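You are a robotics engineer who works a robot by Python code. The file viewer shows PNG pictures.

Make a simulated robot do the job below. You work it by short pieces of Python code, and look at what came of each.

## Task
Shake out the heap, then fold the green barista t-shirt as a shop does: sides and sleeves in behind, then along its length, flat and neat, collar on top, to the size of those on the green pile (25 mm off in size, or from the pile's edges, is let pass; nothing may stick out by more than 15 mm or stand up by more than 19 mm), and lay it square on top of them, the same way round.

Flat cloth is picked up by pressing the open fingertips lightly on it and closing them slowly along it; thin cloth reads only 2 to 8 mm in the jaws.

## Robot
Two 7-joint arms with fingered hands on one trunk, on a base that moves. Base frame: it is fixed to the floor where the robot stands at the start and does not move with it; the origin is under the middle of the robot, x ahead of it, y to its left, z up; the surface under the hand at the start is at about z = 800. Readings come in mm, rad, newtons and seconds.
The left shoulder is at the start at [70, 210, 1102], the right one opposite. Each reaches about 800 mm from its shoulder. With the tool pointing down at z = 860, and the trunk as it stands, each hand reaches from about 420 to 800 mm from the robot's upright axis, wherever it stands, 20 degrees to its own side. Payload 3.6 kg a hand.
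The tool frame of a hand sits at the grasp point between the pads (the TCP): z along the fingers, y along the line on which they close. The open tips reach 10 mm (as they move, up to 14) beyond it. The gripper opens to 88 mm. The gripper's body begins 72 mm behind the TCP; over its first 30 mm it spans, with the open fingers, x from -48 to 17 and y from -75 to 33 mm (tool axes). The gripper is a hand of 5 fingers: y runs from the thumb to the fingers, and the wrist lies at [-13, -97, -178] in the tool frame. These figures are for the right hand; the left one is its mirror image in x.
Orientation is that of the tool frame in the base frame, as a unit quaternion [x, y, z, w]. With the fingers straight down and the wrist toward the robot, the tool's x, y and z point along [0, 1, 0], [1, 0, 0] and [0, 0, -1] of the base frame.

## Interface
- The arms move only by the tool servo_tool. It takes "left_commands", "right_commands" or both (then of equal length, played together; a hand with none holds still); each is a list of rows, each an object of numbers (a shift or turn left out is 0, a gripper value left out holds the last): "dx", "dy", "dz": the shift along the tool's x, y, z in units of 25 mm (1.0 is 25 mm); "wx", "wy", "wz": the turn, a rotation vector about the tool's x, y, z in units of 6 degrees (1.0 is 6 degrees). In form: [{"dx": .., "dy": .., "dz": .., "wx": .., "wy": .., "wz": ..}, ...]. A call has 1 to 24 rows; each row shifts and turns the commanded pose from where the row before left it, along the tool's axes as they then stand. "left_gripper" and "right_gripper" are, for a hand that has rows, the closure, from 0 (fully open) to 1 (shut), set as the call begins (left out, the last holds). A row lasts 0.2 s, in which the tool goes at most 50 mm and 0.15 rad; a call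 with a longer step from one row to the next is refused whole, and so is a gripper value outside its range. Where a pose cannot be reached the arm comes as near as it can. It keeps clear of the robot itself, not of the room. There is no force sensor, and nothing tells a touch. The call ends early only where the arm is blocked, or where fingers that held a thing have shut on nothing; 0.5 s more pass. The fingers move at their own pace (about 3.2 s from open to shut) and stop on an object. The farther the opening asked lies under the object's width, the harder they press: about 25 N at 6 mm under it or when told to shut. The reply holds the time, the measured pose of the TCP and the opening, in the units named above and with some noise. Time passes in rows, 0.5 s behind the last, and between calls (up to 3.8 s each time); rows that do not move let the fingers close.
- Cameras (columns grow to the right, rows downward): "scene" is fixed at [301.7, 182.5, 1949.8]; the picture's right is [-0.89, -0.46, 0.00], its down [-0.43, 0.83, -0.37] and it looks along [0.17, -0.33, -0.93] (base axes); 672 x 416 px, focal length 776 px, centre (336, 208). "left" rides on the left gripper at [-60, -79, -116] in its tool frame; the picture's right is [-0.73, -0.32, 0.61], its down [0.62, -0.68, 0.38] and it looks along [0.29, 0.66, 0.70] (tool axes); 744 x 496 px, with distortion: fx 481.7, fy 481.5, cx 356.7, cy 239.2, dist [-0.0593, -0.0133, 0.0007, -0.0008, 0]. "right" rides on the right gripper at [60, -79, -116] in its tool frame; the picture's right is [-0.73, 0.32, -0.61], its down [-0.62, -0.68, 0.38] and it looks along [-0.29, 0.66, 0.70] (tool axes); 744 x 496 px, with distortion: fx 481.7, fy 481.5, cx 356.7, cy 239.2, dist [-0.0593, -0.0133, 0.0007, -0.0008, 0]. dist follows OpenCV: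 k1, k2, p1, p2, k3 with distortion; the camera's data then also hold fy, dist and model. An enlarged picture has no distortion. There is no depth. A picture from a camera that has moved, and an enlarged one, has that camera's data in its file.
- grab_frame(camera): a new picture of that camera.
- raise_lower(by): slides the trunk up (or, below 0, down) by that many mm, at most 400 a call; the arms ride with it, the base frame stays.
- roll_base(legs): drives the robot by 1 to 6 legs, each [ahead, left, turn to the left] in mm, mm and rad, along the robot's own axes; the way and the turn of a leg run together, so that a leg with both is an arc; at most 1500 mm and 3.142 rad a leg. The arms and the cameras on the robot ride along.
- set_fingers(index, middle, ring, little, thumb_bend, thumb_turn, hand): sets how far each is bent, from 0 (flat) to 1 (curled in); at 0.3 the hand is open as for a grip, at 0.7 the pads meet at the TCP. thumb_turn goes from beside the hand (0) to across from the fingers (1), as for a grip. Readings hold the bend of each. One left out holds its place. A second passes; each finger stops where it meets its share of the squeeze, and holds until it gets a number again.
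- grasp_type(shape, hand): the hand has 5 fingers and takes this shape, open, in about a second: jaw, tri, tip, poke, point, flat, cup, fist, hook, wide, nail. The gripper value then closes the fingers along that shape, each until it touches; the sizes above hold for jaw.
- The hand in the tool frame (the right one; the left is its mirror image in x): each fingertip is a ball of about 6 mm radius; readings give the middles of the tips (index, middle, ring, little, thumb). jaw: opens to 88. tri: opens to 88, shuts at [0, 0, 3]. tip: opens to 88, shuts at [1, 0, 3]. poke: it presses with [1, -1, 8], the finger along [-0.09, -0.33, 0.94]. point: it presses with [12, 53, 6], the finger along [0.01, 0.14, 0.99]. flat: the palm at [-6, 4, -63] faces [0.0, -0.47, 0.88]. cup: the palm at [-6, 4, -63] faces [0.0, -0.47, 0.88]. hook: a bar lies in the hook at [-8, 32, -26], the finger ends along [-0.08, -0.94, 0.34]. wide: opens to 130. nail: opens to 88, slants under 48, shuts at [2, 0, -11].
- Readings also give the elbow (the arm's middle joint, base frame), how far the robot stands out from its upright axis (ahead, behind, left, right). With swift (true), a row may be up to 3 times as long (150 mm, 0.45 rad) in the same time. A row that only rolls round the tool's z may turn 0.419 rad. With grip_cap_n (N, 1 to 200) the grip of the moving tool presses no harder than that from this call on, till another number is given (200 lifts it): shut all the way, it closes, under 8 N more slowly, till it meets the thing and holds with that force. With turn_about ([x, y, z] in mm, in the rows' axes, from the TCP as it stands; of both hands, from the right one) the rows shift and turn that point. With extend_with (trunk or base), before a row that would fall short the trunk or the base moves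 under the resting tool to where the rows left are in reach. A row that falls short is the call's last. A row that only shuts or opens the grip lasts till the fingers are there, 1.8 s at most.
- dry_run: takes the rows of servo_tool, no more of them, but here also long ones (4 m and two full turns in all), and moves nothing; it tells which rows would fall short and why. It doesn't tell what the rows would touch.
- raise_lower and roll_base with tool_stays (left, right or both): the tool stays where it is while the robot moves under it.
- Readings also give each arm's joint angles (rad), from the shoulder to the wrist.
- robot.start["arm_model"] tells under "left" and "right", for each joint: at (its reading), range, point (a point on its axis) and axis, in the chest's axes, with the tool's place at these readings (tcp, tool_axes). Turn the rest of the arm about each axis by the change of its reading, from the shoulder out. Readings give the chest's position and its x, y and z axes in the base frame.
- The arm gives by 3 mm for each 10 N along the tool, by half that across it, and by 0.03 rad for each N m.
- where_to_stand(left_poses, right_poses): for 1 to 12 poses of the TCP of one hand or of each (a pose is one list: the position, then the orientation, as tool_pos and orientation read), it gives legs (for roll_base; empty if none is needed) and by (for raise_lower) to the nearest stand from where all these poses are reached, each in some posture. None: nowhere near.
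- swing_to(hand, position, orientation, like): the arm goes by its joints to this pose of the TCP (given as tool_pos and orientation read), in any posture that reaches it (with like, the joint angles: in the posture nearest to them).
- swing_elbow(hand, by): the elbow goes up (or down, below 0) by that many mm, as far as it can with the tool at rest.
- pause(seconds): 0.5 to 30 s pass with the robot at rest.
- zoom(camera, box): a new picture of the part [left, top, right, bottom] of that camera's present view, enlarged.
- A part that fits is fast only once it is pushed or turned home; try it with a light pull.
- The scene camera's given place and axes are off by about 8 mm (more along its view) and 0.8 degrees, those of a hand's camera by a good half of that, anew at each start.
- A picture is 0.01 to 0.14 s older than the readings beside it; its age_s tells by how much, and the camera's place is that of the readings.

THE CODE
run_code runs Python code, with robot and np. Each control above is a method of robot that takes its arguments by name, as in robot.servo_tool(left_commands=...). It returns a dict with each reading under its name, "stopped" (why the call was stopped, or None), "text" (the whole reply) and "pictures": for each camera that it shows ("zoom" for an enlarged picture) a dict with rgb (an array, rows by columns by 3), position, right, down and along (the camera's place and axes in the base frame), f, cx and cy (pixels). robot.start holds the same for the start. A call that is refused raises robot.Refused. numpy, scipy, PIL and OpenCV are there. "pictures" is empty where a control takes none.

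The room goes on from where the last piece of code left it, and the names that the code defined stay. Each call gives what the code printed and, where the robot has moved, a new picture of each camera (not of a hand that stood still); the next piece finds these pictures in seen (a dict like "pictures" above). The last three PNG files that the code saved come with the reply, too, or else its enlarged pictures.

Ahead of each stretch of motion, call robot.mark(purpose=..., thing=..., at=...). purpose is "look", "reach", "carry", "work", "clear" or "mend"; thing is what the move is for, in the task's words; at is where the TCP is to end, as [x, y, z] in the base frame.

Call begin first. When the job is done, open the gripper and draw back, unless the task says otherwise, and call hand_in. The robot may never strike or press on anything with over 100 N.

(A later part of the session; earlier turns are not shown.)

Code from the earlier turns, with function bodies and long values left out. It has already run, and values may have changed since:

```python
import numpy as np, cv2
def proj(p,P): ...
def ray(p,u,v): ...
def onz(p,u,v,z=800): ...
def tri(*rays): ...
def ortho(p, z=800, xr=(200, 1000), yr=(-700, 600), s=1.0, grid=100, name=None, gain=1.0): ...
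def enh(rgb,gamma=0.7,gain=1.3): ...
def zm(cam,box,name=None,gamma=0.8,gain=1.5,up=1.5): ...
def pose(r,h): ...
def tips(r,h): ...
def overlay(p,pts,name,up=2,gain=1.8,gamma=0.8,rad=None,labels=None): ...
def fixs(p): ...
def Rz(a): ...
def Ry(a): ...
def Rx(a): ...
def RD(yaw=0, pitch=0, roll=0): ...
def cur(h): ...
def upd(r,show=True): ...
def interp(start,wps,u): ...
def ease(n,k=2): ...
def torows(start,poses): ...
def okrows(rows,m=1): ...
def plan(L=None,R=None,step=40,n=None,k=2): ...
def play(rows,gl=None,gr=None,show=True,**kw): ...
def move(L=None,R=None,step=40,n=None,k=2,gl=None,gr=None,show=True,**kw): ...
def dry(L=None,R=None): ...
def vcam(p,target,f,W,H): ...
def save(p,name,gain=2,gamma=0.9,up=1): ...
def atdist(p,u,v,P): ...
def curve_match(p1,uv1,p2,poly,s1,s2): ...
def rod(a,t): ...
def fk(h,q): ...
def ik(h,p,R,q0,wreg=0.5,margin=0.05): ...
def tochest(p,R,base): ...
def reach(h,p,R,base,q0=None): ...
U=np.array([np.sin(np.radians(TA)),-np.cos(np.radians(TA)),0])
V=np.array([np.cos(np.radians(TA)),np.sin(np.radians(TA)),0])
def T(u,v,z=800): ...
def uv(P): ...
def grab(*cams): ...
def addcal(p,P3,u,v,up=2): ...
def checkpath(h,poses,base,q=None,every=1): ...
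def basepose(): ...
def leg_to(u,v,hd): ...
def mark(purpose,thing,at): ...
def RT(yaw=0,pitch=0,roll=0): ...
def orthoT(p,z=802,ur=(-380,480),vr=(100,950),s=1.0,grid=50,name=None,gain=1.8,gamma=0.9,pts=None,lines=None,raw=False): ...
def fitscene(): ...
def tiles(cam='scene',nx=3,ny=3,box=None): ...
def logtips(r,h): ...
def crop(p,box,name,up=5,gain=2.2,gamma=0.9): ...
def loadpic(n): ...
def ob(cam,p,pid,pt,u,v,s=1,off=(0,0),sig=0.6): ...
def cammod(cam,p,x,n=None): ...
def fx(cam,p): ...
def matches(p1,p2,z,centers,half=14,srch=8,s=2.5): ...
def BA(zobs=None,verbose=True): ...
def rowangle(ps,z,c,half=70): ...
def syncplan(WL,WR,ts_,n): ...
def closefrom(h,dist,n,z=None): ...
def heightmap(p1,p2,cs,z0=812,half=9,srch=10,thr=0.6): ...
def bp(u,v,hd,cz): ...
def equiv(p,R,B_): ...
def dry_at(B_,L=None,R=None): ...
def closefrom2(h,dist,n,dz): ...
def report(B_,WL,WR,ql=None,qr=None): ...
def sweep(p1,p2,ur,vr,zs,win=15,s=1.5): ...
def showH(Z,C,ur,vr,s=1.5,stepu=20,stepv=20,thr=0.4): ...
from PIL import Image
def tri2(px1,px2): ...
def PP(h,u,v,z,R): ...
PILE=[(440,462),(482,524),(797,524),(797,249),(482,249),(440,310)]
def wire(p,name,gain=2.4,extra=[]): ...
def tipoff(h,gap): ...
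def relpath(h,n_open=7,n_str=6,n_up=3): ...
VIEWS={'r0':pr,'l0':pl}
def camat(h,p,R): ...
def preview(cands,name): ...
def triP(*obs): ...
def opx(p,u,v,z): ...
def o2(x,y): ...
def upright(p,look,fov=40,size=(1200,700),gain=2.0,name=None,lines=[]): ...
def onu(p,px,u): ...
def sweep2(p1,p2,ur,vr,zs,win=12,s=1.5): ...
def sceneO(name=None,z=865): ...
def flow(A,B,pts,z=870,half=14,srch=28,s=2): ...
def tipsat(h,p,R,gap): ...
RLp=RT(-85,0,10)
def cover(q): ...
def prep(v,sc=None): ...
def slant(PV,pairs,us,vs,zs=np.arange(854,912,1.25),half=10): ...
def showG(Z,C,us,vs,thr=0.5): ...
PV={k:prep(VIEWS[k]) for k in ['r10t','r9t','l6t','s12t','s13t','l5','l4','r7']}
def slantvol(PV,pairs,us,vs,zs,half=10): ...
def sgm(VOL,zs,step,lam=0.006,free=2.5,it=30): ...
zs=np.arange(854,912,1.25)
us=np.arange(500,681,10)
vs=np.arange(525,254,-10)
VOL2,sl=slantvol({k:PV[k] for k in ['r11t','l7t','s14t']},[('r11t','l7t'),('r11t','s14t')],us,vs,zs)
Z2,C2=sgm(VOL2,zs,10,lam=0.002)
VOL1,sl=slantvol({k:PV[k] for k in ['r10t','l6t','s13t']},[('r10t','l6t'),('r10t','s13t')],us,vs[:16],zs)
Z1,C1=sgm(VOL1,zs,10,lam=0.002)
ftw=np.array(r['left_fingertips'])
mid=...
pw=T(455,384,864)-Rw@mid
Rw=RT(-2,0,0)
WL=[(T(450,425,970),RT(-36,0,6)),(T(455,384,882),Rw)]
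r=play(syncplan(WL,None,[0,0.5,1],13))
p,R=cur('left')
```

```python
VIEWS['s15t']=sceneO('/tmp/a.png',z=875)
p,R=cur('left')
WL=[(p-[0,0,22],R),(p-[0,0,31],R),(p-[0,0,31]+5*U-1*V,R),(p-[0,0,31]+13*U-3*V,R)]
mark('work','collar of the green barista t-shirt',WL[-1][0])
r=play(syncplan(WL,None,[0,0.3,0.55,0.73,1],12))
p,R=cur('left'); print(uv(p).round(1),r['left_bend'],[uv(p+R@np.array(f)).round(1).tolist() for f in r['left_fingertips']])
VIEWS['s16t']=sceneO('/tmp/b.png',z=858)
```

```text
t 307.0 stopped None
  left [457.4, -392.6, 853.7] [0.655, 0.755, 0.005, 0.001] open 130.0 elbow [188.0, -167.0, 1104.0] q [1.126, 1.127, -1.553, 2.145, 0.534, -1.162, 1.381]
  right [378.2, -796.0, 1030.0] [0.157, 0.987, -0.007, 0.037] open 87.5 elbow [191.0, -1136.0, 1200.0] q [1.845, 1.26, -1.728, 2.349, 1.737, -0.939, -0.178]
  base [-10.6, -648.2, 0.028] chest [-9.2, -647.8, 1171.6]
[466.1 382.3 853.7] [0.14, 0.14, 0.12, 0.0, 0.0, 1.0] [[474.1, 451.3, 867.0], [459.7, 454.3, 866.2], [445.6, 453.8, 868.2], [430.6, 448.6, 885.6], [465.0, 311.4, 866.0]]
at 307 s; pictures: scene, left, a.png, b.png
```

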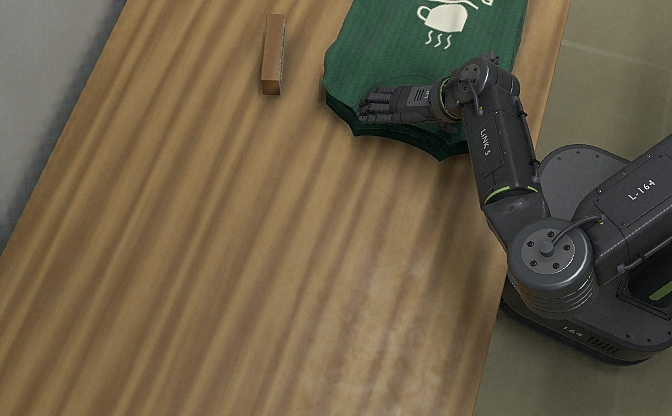

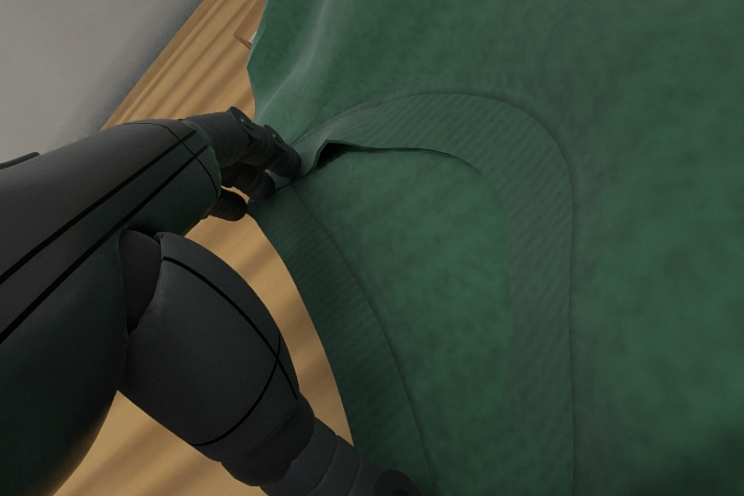

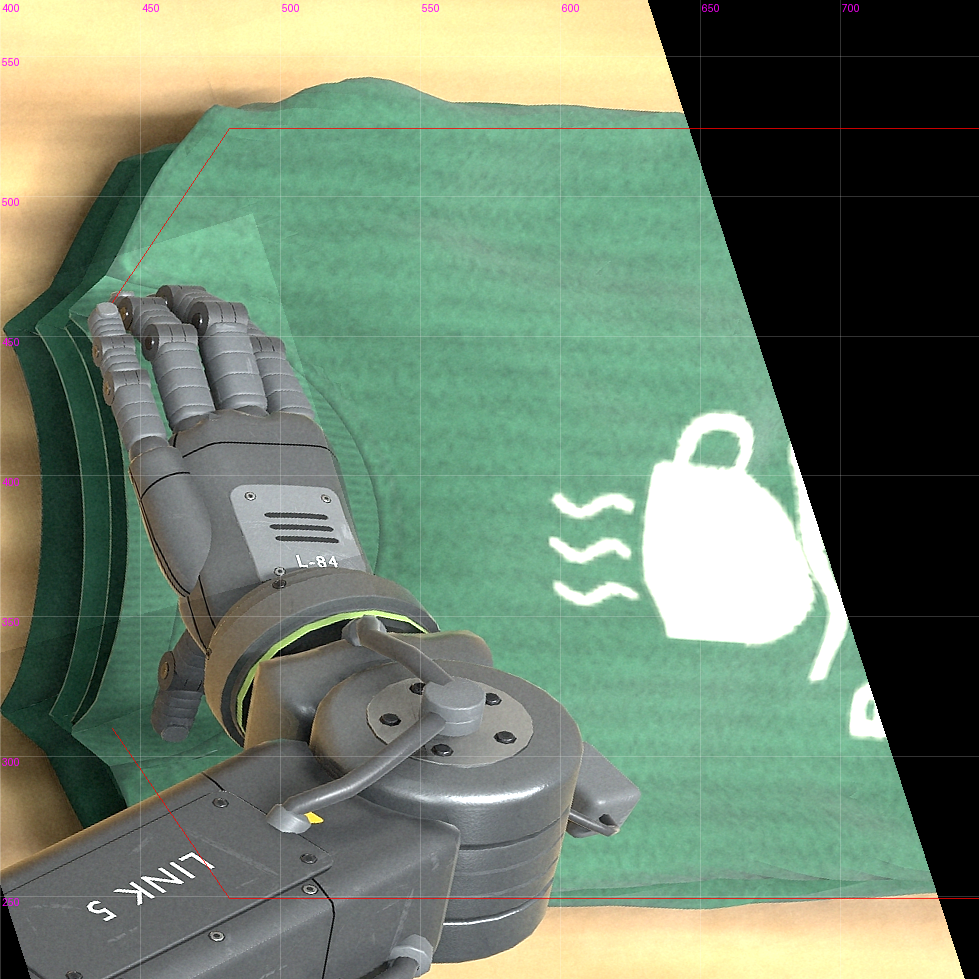

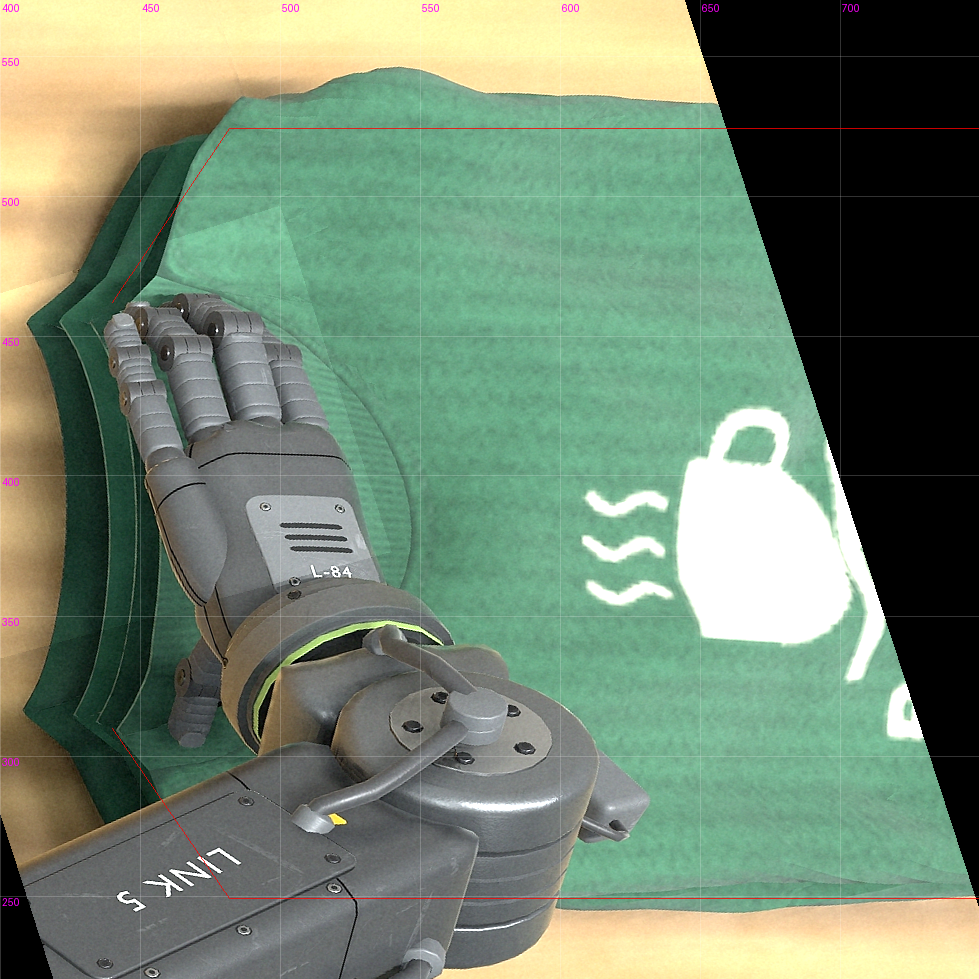

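```python
p,R=cur('left')
WL0=[(p+[0,0,40],R)]
mark('reach','far shoulder of the green barista t-shirt',T(534,564,856))
WL=[(p+[0,0,45]+2*V,R),(T(495,480,955),RT(-45,0,6)),(T(530,560,925),RT(-82,0,10)),(T(534,564,856),RLp)]
rows=syncplan(WL,None,[0,0.16,0.46,0.78,1],22)
d=robot.dry_run(left_commands=rows['left']); print(d['text'][:60]); assert 'every row is in reach' in d['text']
r=play({'left':rows['left'][:4]},show=False)
r=play({'left':rows['left'][4:]},gl=0.85)
p,R=cur('left'); print(uv(p).round(1),r['left_opening'],r['left_bend'],[uv(p+R@np.array(f)).round(1).tolist() for f in r['left_fingertips']])
VIEWS['s17t']=sceneO('/tmp/a.png',z=858)
```

```text
every row is in reach
left fingertips at the last pose, as n
t 312.3 stopped None
  left [647.8, -429.2, 851.1] [0.988, 0.129, 0.081, -0.01] open 18.5 elbow [318.0, -305.0, 1081.0] q [1.222, 0.503, -1.295, 0.768, 1.871, -1.04, -1.356]
  right [378.6, -796.3, 1029.2] [0.157, 0.987, -0.006, 0.036] open 87.5 elbow [190.0, -1136.0, 1199.0] q [1.848, 1.262, -1.726, 2.354, 1.737, -0.941, -0.175]
  base [-10.6, -648.2, 0.028] chest [-7.4, -648.4, 1170.5]
[535.2 563.4 851.1] 18.5 [0.61, 0.62, 0.61, 0.61, 0.62, 1.0] [[550.9, 560.5, 845.5], [548.6, 574.2, 849.6], [549.4, 588.1, 854.5], [550.0, 599.0, 866.5], [518.2, 562.2, 848.6]]
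at 312 s; pictures: scene, left, a.png
```

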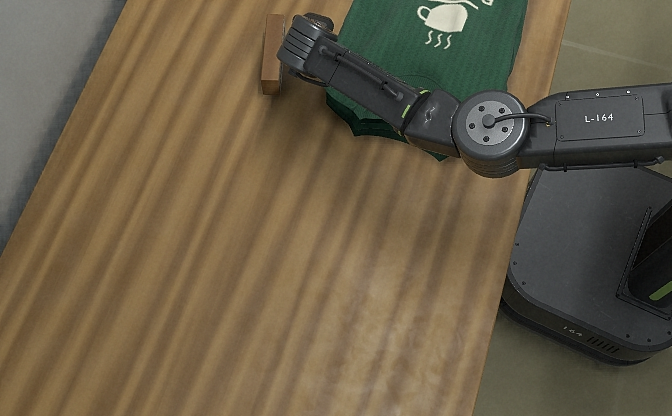

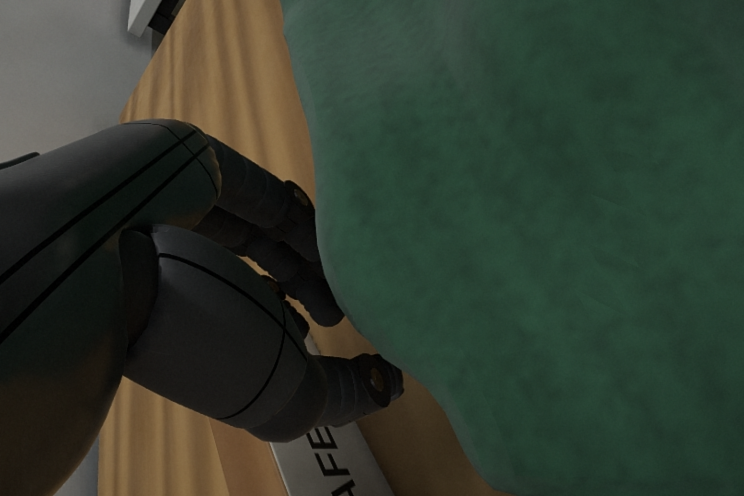

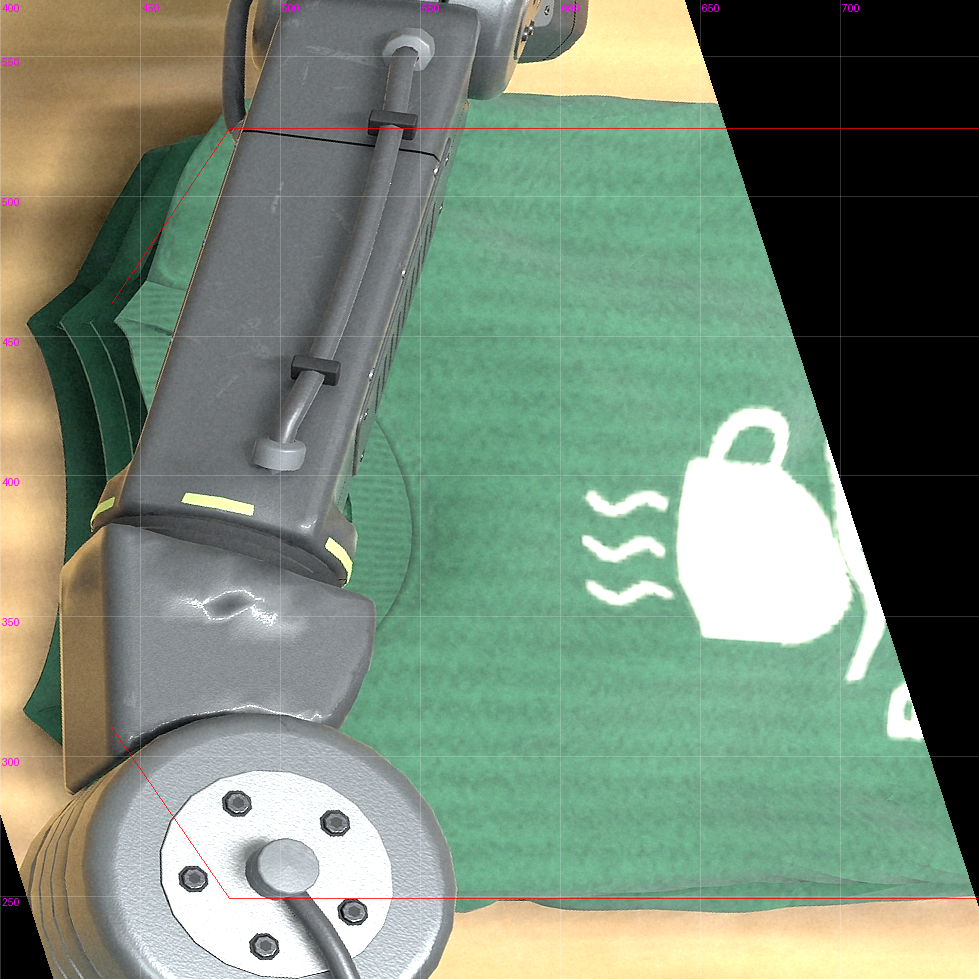

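```python
p,R=cur('left')
WL=[(p+[0,0,15]-7*V,R),(p+[0,0,15]-18*V,R),(p+[0,0,13]-29*V,R)]
mark('work','far shoulder of the green barista t-shirt',WL[-1][0])
rows=syncplan(WL,None,[0,0.35,0.65,1],9)['left']
pe=WL[-1][0]
rows+=torows((pe,R),[(pe,R)]+[(pe+d*V,R) for d in (3,9,17,23,26)])
r=play({'left':rows},gl=0.9)
p,R=cur('left'); print(uv(p).round(1),r['left_opening'])
g=grab('left'); VIEWS['l8']=fx('left',g['left'])
orthoT(VIEWS['l8'],z=880,ur=(440,700),vr=(420,600),s=4,name='/tmp/b.png',lines=[PILE],gain=2.4)
```

```text
t 315.6 stopped None
  left [644.4, -430.5, 864.4] [0.988, 0.129, 0.081, -0.01] open 12.5 elbow [315.0, -296.0, 1089.0] q [1.243, 0.538, -1.321, 0.838, 1.878, -1.035, -1.307]
  right [378.7, -796.4, 1029.2] [0.157, 0.987, -0.006, 0.036] open 87.5 elbow [190.0, -1136.0, 1200.0] q [1.847, 1.262, -1.728, 2.354, 1.733, -0.939, -0.175]
  base [-10.7, -648.2, 0.028] chest [-7.3, -648.4, 1171.4]
[535.9 559.9 864.4] 12.5
at 316 s; pictures: scene, left, b.png
```

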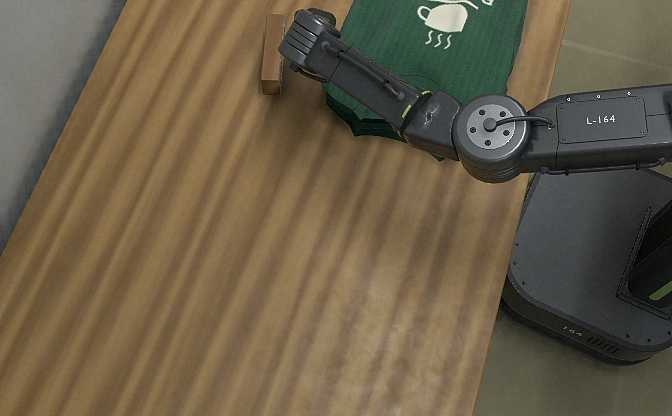

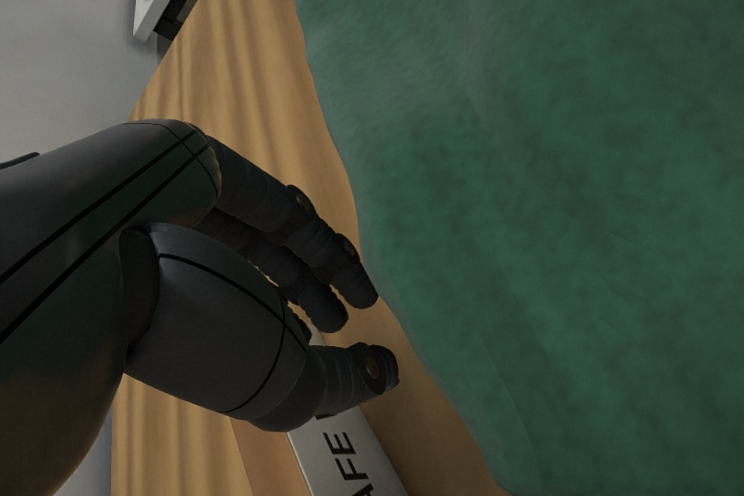

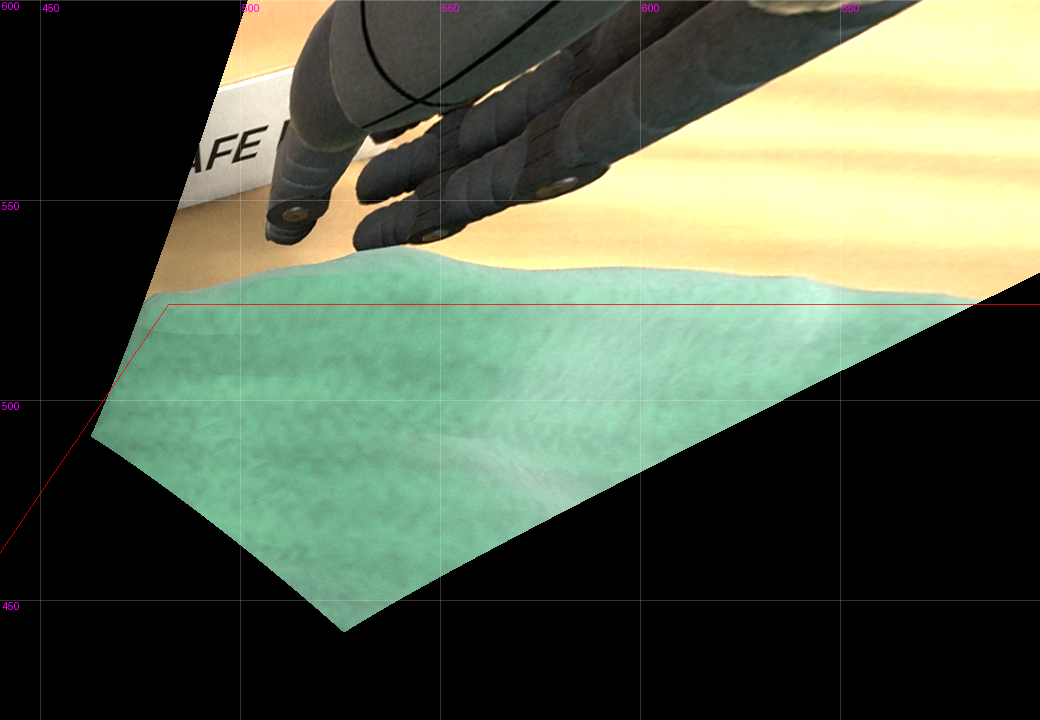

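```python
p,R=cur('left')
WL=[(p+[0,0,38]+1*V-6*U,R),(p+[0,0,66]-18*V-42*U,RT(-83,0,10))]
mark('clear','folded green barista t-shirt',WL[-1][0])
r=play(syncplan(WL,None,[0,0.45,1],7),show=False)
VIEWS['l9t']=[fx('left',t) for t in tiles('left',2,2,(330,0,744,496))]
g=grab('left'); VIEWS['l9']=fx('left',g['left'])
print(uv(VIEWS['l9']['position']).round(),uv(VIEWS['l8']['position']).round())
for k in ['l8','l9']: PV[k]=prep(VIEWS[k])
us=np.arange(480,681,10); vs=np.arange(530,424,-10)
VOL3,sl=slantvol({k:PV[k] for k in ['l8','l9']},[('l8','l9')],us,vs,zs,half=8)
Z3,C3=sgm(VOL3,zs,10,lam=0.002); showG(Z3,C3,us,vs,0.35)
orthoT(VIEWS['l9t'],z=880,ur=(420,720),vr=(380,600),s=3.5,name='/tmp/b.png',lines=[PILE],gain=2.4)
```

```text
[ 427.  453. 1031.] [465. 476. 966.]
      480  490  500  510  520  530  540  550  560  570  580  590  600  610  620  630  640  650  660  670  680
 530    .  854    .  860  860  868  876  879  870  862  855  854  855  854  863  859  854  856  859    .    .
 520  864  863  864  865  865  874  883  880  875  868  872  869  864  865  862  863  856  860  858  863    .
 510  865  865  866  869  873  880  886  888  880  874  879  875  870  870  866  863  856  859  862    .    .
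 500  864  865  868  872  876  882  886  890  885  879  882  880  878  874  869  862  855    .    .    .    .
 490  868  869  870  874  879  882  882  885  888  882  879  878  878  876  868    .    .    .    .    .    .
 480    .  872  875  878  882  885  885  889  886  884  879  876  872    .    .    .    .    .    .    .    .
 470    .    .  884  880  884  888  889  890  885    .  872    .    .    .    .    .    .    .    .    .    .
 460    .    .    .    .  880  885  886    .    .    .    .    .    .    .    .    .    .    .    .    .    .
 450    .    .    .    .    .  879    .    .    .    .    .    .    .    .    .    .    .    .    .    .    .
 440    .    .    .    .    .    .    .    .    .    .    .    .    .    .    .    .    .    .    .    .    .
 430    .    .    .    .    .    .    .    .    .    .    .    .    .    .    .    .    .    .    .    .    .
at 318 s; pictures: scene, left, b.png
```

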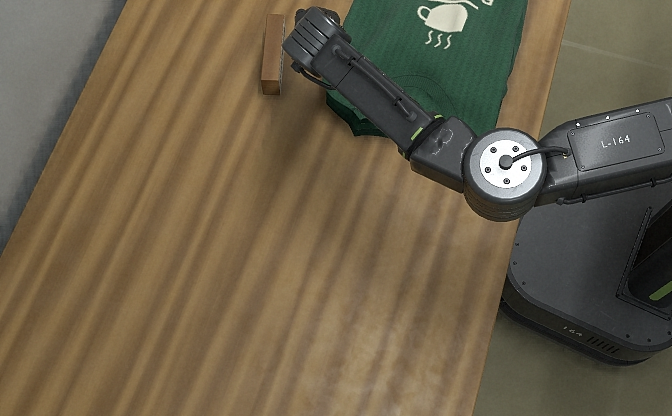

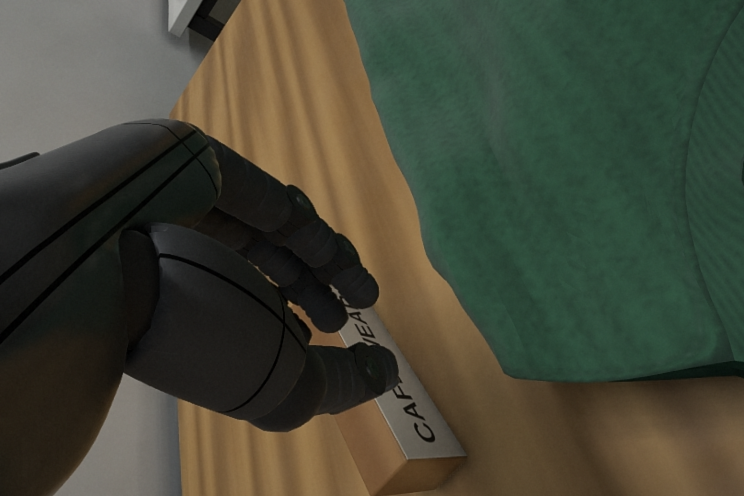

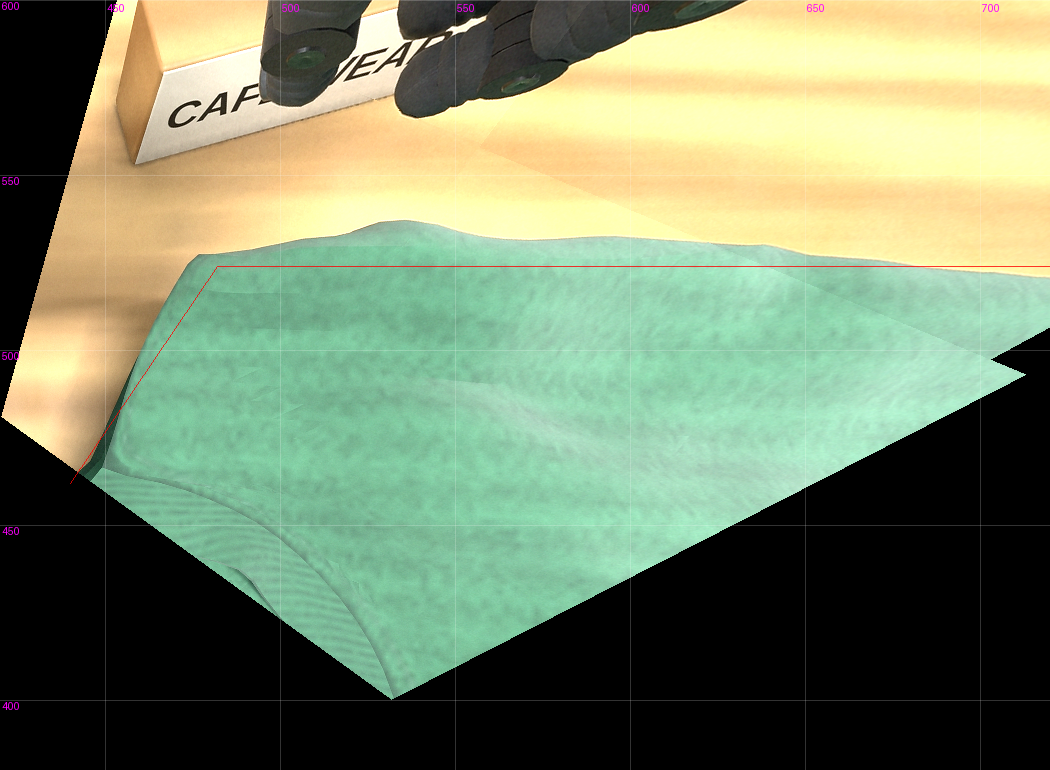

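```python
WL=[(T(385,490,925),RT(-72,18,8)),(T(300,430,872),RT(-68,38,4))]
report(basepose(),WL,[cur('right')])
rows=syncplan(WL,None,[0,0.5,1],14)
d=robot.dry_run(left_commands=rows['left']); print(d['text'][:300]); assert 'every row is in reach' in d['text']
mark('clear','folded green barista t-shirt',WL[-1][0])
r=play(rows,gl=0.3)
VIEWS['l10t']=[fx('left',t) for t in tiles('left',3,3,(330,0,744,300))]
UP2=upright(VIEWS['l10t'],T(580,420,875),fov=56,size=(1400,500),name='/tmp/b.png',gain=1.9)
print(uv(UP2['position']).round())
VIEWS['s18t']=sceneO('/tmp/a.png',z=868)
```

```text
[ 637. -123.] -8 1171.2 
   L 0(1.15,1.33,-0.89;z1106) 0(1.19,1.09,-1.14;z1063) 
   R 0(1.25,2.33,-0.94;z1200)
every row is in reach
left fingertips at the last pose, as now bent (base frame): [[478.0, -233.0, 877.0], [489.0, -225.0, 878.0], [500.0, -216.0, 881.0], [508.0, -205.0, 891.0], [471.0, -213.0, 862.0]]
t 321.0 stopped None
  left [475.7, -219.9, 872.4] [0.905, 0.271, 0.12, 0.306] open 88.5 elbow [119.0, -158.0, 1056.0] q [0.394, 1.173, -0.627, 1.105, 2.751, -1.154, -1.883]
  right [378.5, -795.3, 1029.4] [0.157, 0.987, -0.007, 0.037] open 87.5 elbow [191.0, -1136.0, 1200.0] q [1.845, 1.26, -1.728, 2.349, 1.735, -0.939, -0.176]
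  base [-10.6, -648.2, 0.028] chest [-8.6, -647.3, 1171.2]
[205. 319. 910.]
at 321 s; pictures: scene, left, b.png, a.png
```

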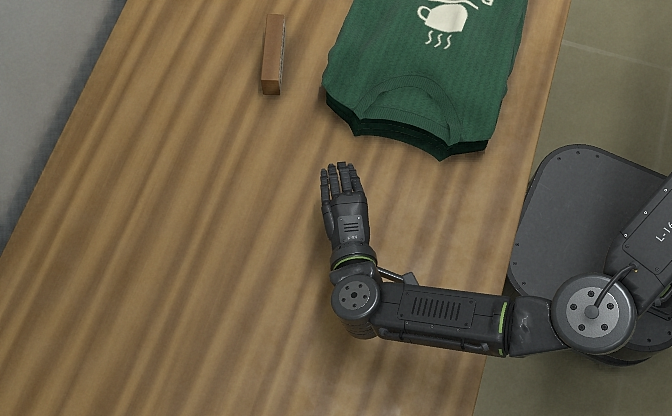

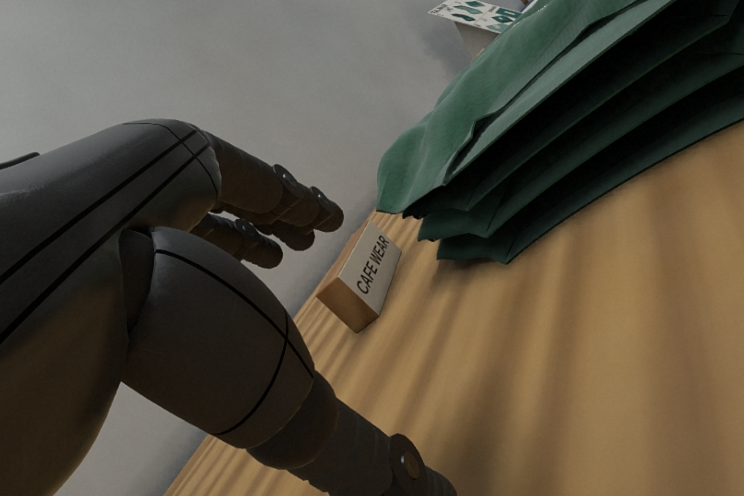

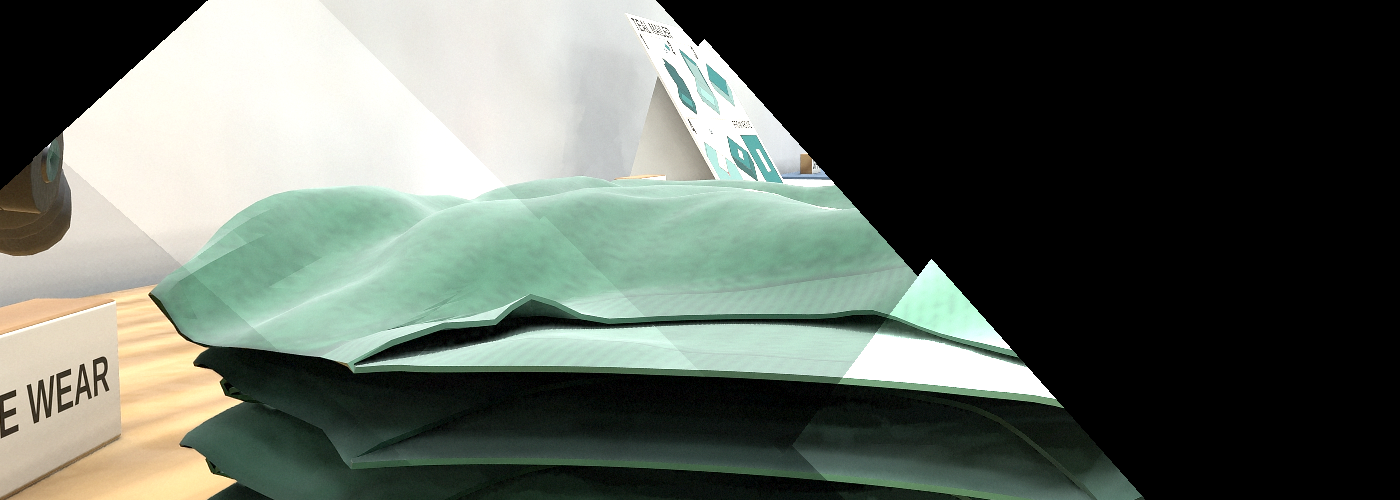

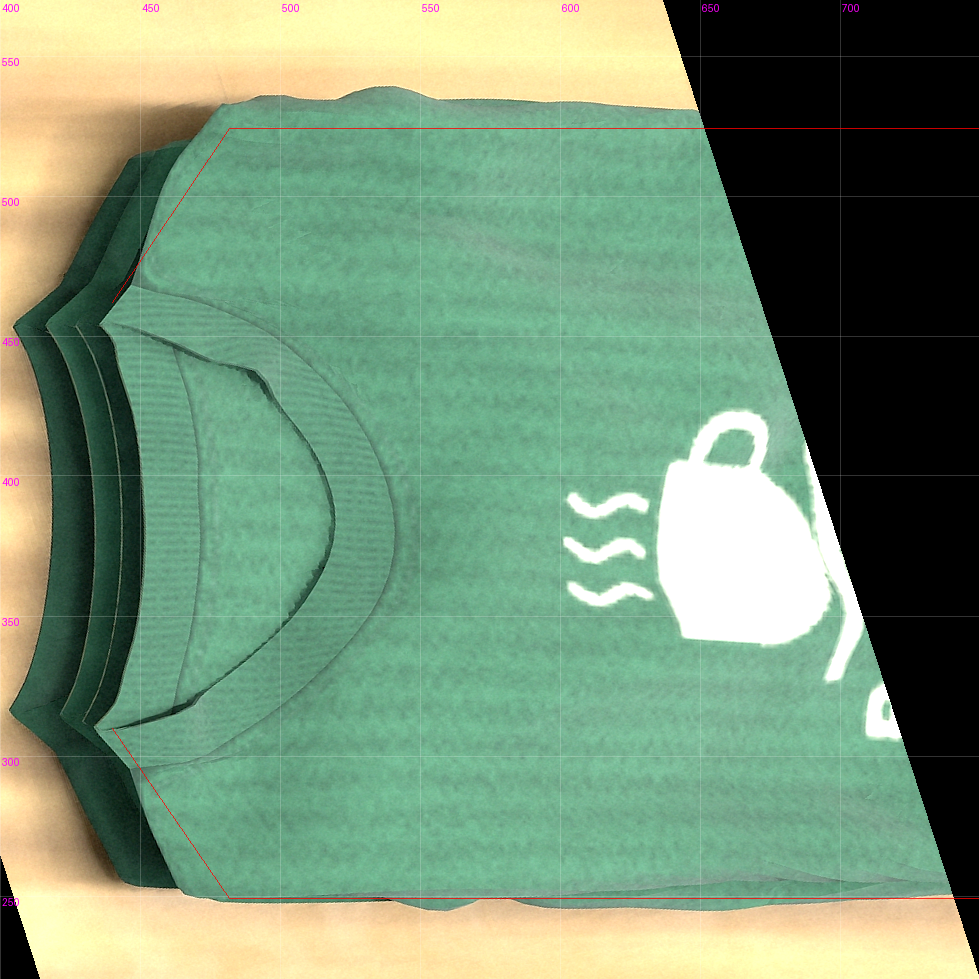

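```python
for px in [(335,187),(385,188),(470,200),(540,180),(580,177),(640,182),(720,181),(820,187),(530,296)]:
    print(px,[onu(UP2,px,u)[1:] for u in (490,540,580,620,700,790)])
VIEWS['r12t']=[fx('right',t) for t in tiles('right',2,3,(120,0,520,400))]
for k in ['r12t','s18t']: PV[k]=prep(VIEWS[k])
us=np.arange(460,701,10); vs=np.arange(445,254,-10)
VOL4,sl=slantvol({k:PV[k] for k in ['r12t','s18t']},[('r12t','s18t')],us,vs,zs)
Z4,C4=sgm(VOL4,zs,10,lam=0.002); showG(Z4[:,::2],C4[:,::2],us[::2],vs,0.3); print(Z4[C4>0.45].max())
flow(VIEWS['r10t'],VIEWS['r12t'],[(790,300),(790,350),(760,330),(715,320),(800,255)],z=878,half=12,srch=8)
orthoT(VIEWS['r12t'],z=872,ur=(420,860),vr=(220,580),s=2.3,name='/tmp/a.png',lines=[PILE],gain=2.2)
a=np.asarray(robot.start['pictures']['scene']['rgb']); b=np.asarray(grab('scene')['scene']['rgb'])
Image.fromarray(np.hstack([enh(a[:200,230:560],0.8,1.6),enh(b[:200,230:560],0.8,1.6)])).resize((1320,400),Image.LANCZOS).save('/tmp/b.png')
```

```text
(335, 187) [[487.0, 897.0], [517.0, 894.0], [540.0, 892.0], [564.0, 890.0], [611.0, 887.0], [664.0, 882.0]]
(385, 188) [[474.0, 896.0], [501.0, 894.0], [523.0, 892.0], [544.0, 890.0], [588.0, 887.0], [637.0, 882.0]]
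(470, 200) [[452.0, 894.0], [475.0, 891.0], [494.0, 889.0], [512.0, 887.0], [549.0, 882.0], [591.0, 877.0]]
(540, 180) [[434.0, 899.0], [454.0, 897.0], [470.0, 895.0], [487.0, 894.0], [519.0, 890.0], [555.0, 887.0]]
(580, 177) [[424.0, 900.0], [443.0, 898.0], [458.0, 896.0], [472.0, 895.0], [502.0, 892.0], [535.0, 889.0]]
(640, 182) [[410.0, 899.0], [426.0, 897.0], [439.0, 895.0], [451.0, 893.0], [477.0, 890.0], [505.0, 887.0]]
(720, 181) [[391.0, 899.0], [404.0, 897.0], [414.0, 895.0], [424.0, 894.0], [444.0, 891.0], [467.0, 887.0]]
(820, 187) [[369.0, 898.0], [377.0, 896.0], [384.0, 894.0], [391.0, 892.0], [405.0, 889.0], [421.0, 885.0]]
(530, 296) [[437.0, 872.0], [458.0, 865.0], [474.0, 860.0], [491.0, 854.0], [524.0, 843.0], [561.0, 831.0]]
      460  480  500  520  540  560  580  600  620  640  660  680  700
 445    .  868  866  868  878  885  888  889  889    .    .    .    .
 435    .  864  866  864  872  880  886  886  886  888    .    .    .
 425    .  862  859  863  869  888  885  888  885  889    .    .    .
 415    .  862  859  854  865  884  886  889  888  886  883    .    .
 405    .  860  859  858  866    .  889  888  886  884  879    .    .
 395    .  860  859  863  870  880  886  885  884  882  876  872    .
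 385    .  859  859  864  873  883  885  884  883  880  880  874    .
 375    .    .  859  864  874  885  885  883  882  880  884  878    .
 365    .    .  859  864  874  890  886  884  883  883  883  884    .
 355    .    .  862  866  874  888  886  886  886  888  888  888    .
 345    .  856  856    .  882  893  889  890  892  893  892  888  874
 335    .  860  862  875  886  889  893  894  894  892  889  885  872
 325    .  860  868  879  885  890  893  893  890  888  884  880  878
 315    .  854    .  869  886  890  890  889  886  883  879  876  874
 305    .    .  869  869  886  888  888  886  884  880  878  875  874
 295    .    .  870  869  886  888  886  885  884  882  879  878  875
 285    .    .    .  870  888  888  888  888  886  885  884  884  882
 275    .    .    .  869  888  889  890  892  892  892  889  889  888
 265    .    .    .  866  888  892  893  893  893  893  892  890  890
 255    .    .    .    .    .    .    .  889    .  893  884    .    .
894.0
(790,300): +1.0 +0.5 [0.94]
(790,350): +1.0 +0.5 [0.91]
(760,330): +1.0 +0.5 [0.77]
(715,320): +1.0 +0.5 [0.99]
(800,255): +0.5 +0.5 [0.98]
at 321 s; pictures: a.png, b.png
```

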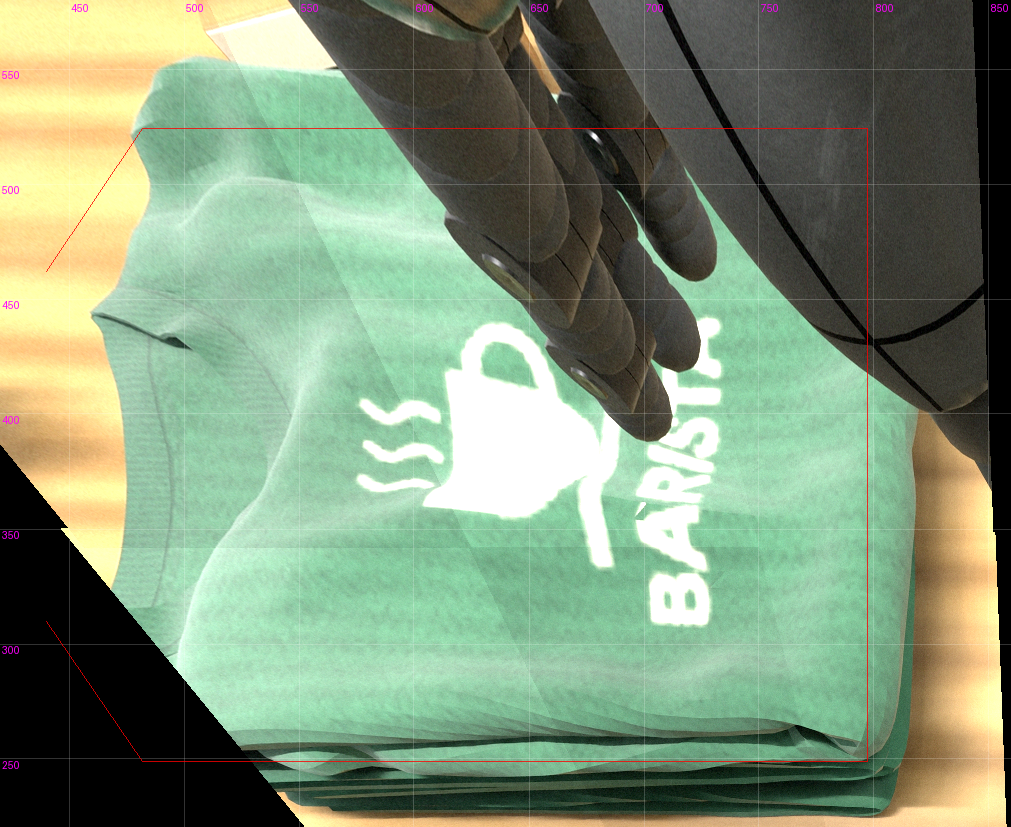

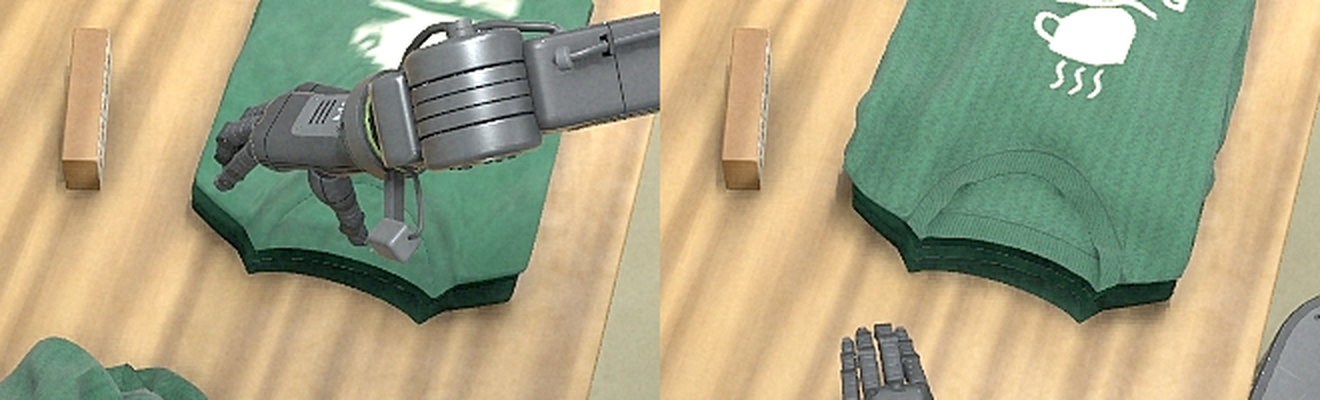

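```python
WL=[(T(290,350,1005),RT(-58,18,6))]
report(basepose(),WL,[cur('right')])
rows=plan(L=WL,n=8)
d=robot.dry_run(left_commands=rows['left']); print(d['text'][:80]); assert 'every row is in reach' in d['text']
mark('clear','folded green barista t-shirt',WL[-1][0])
r=play(rows,gl=0.0)
VIEWS['r13t']=[fx('right',t) for t in tiles('right',2,3,(120,0,520,400))]
flow(VIEWS['r12t'],VIEWS['r13t'],[(790,300),(715,320),(600,385),(480,440),(520,500)],z=878,half=12,srch=8)
zm('right',[130,0,500,380],'/tmp/a.png',gain=2.0,up=1.4)
```

```text
[ 637. -123.] -8 1171.2 
   L 0(1.90,1.89,-0.65;z1247) 
   R 0(1.25,2.33,-0.94;z1201)
every row is in reach
left fingertips at the last pose, as now bent (base frame)
t 324.1 stopped None
  left [394.8, -226.2, 1005.1] [0.918, 0.363, 0.104, 0.124] open 129.5 elbow [-0.0, -139.0, 1107.0] q [-0.822, 1.243, 0.937, 1.908, 2.054, -1.004, -0.965]
  right [378.6, -795.4, 1029.4] [0.157, 0.987, -0.007, 0.036] open 87.5 elbow [191.0, -1136.0, 1200.0] q [1.845, 1.258, -1.728, 2.347, 1.735, -0.937, -0.178]
  base [-10.7, -648.2, 0.028] chest [-9.1, -647.4, 1171.4]
(790,300): +0.0 +0.0 [0.94]
(715,320): +0.0 +0.0 [1.00]
(600,385): +0.0 +0.0 [1.00]
(480,440): +0.0 +0.0 [0.99]
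(520,500): +0.0 +0.0 [0.90]
at 324 s; pictures: scene, left, a.png
```

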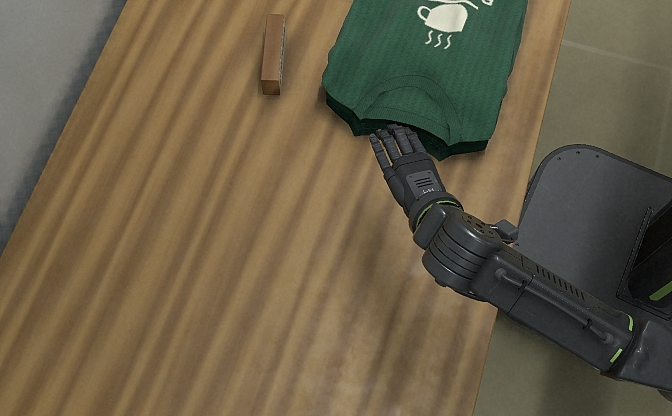

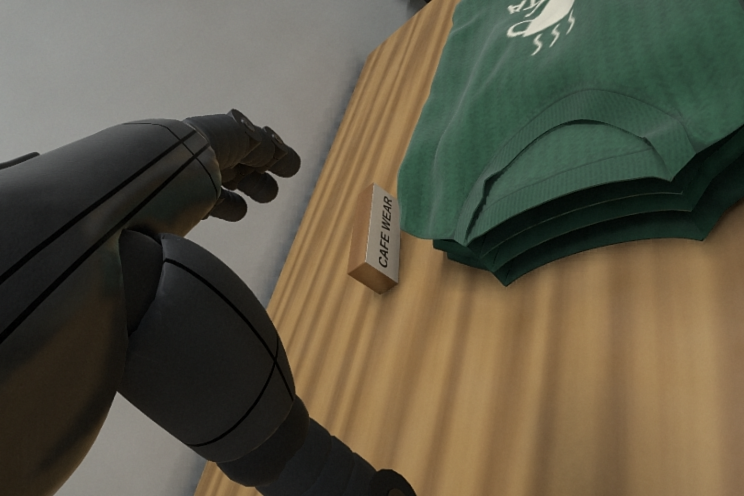

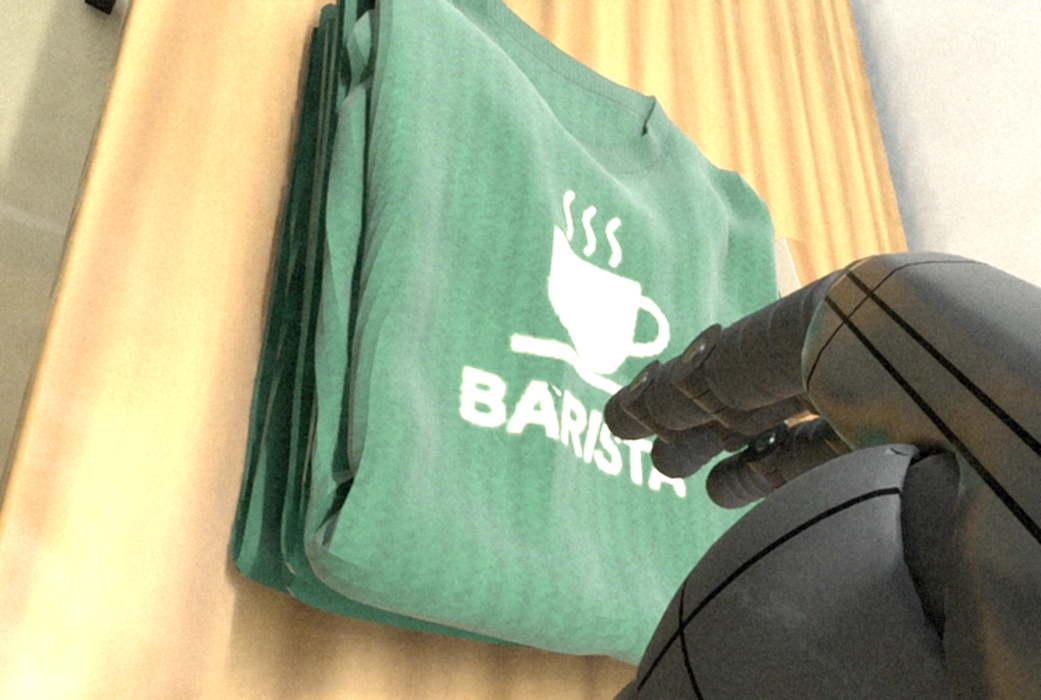

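Request:
hand_in()

```text
Handed in.
```

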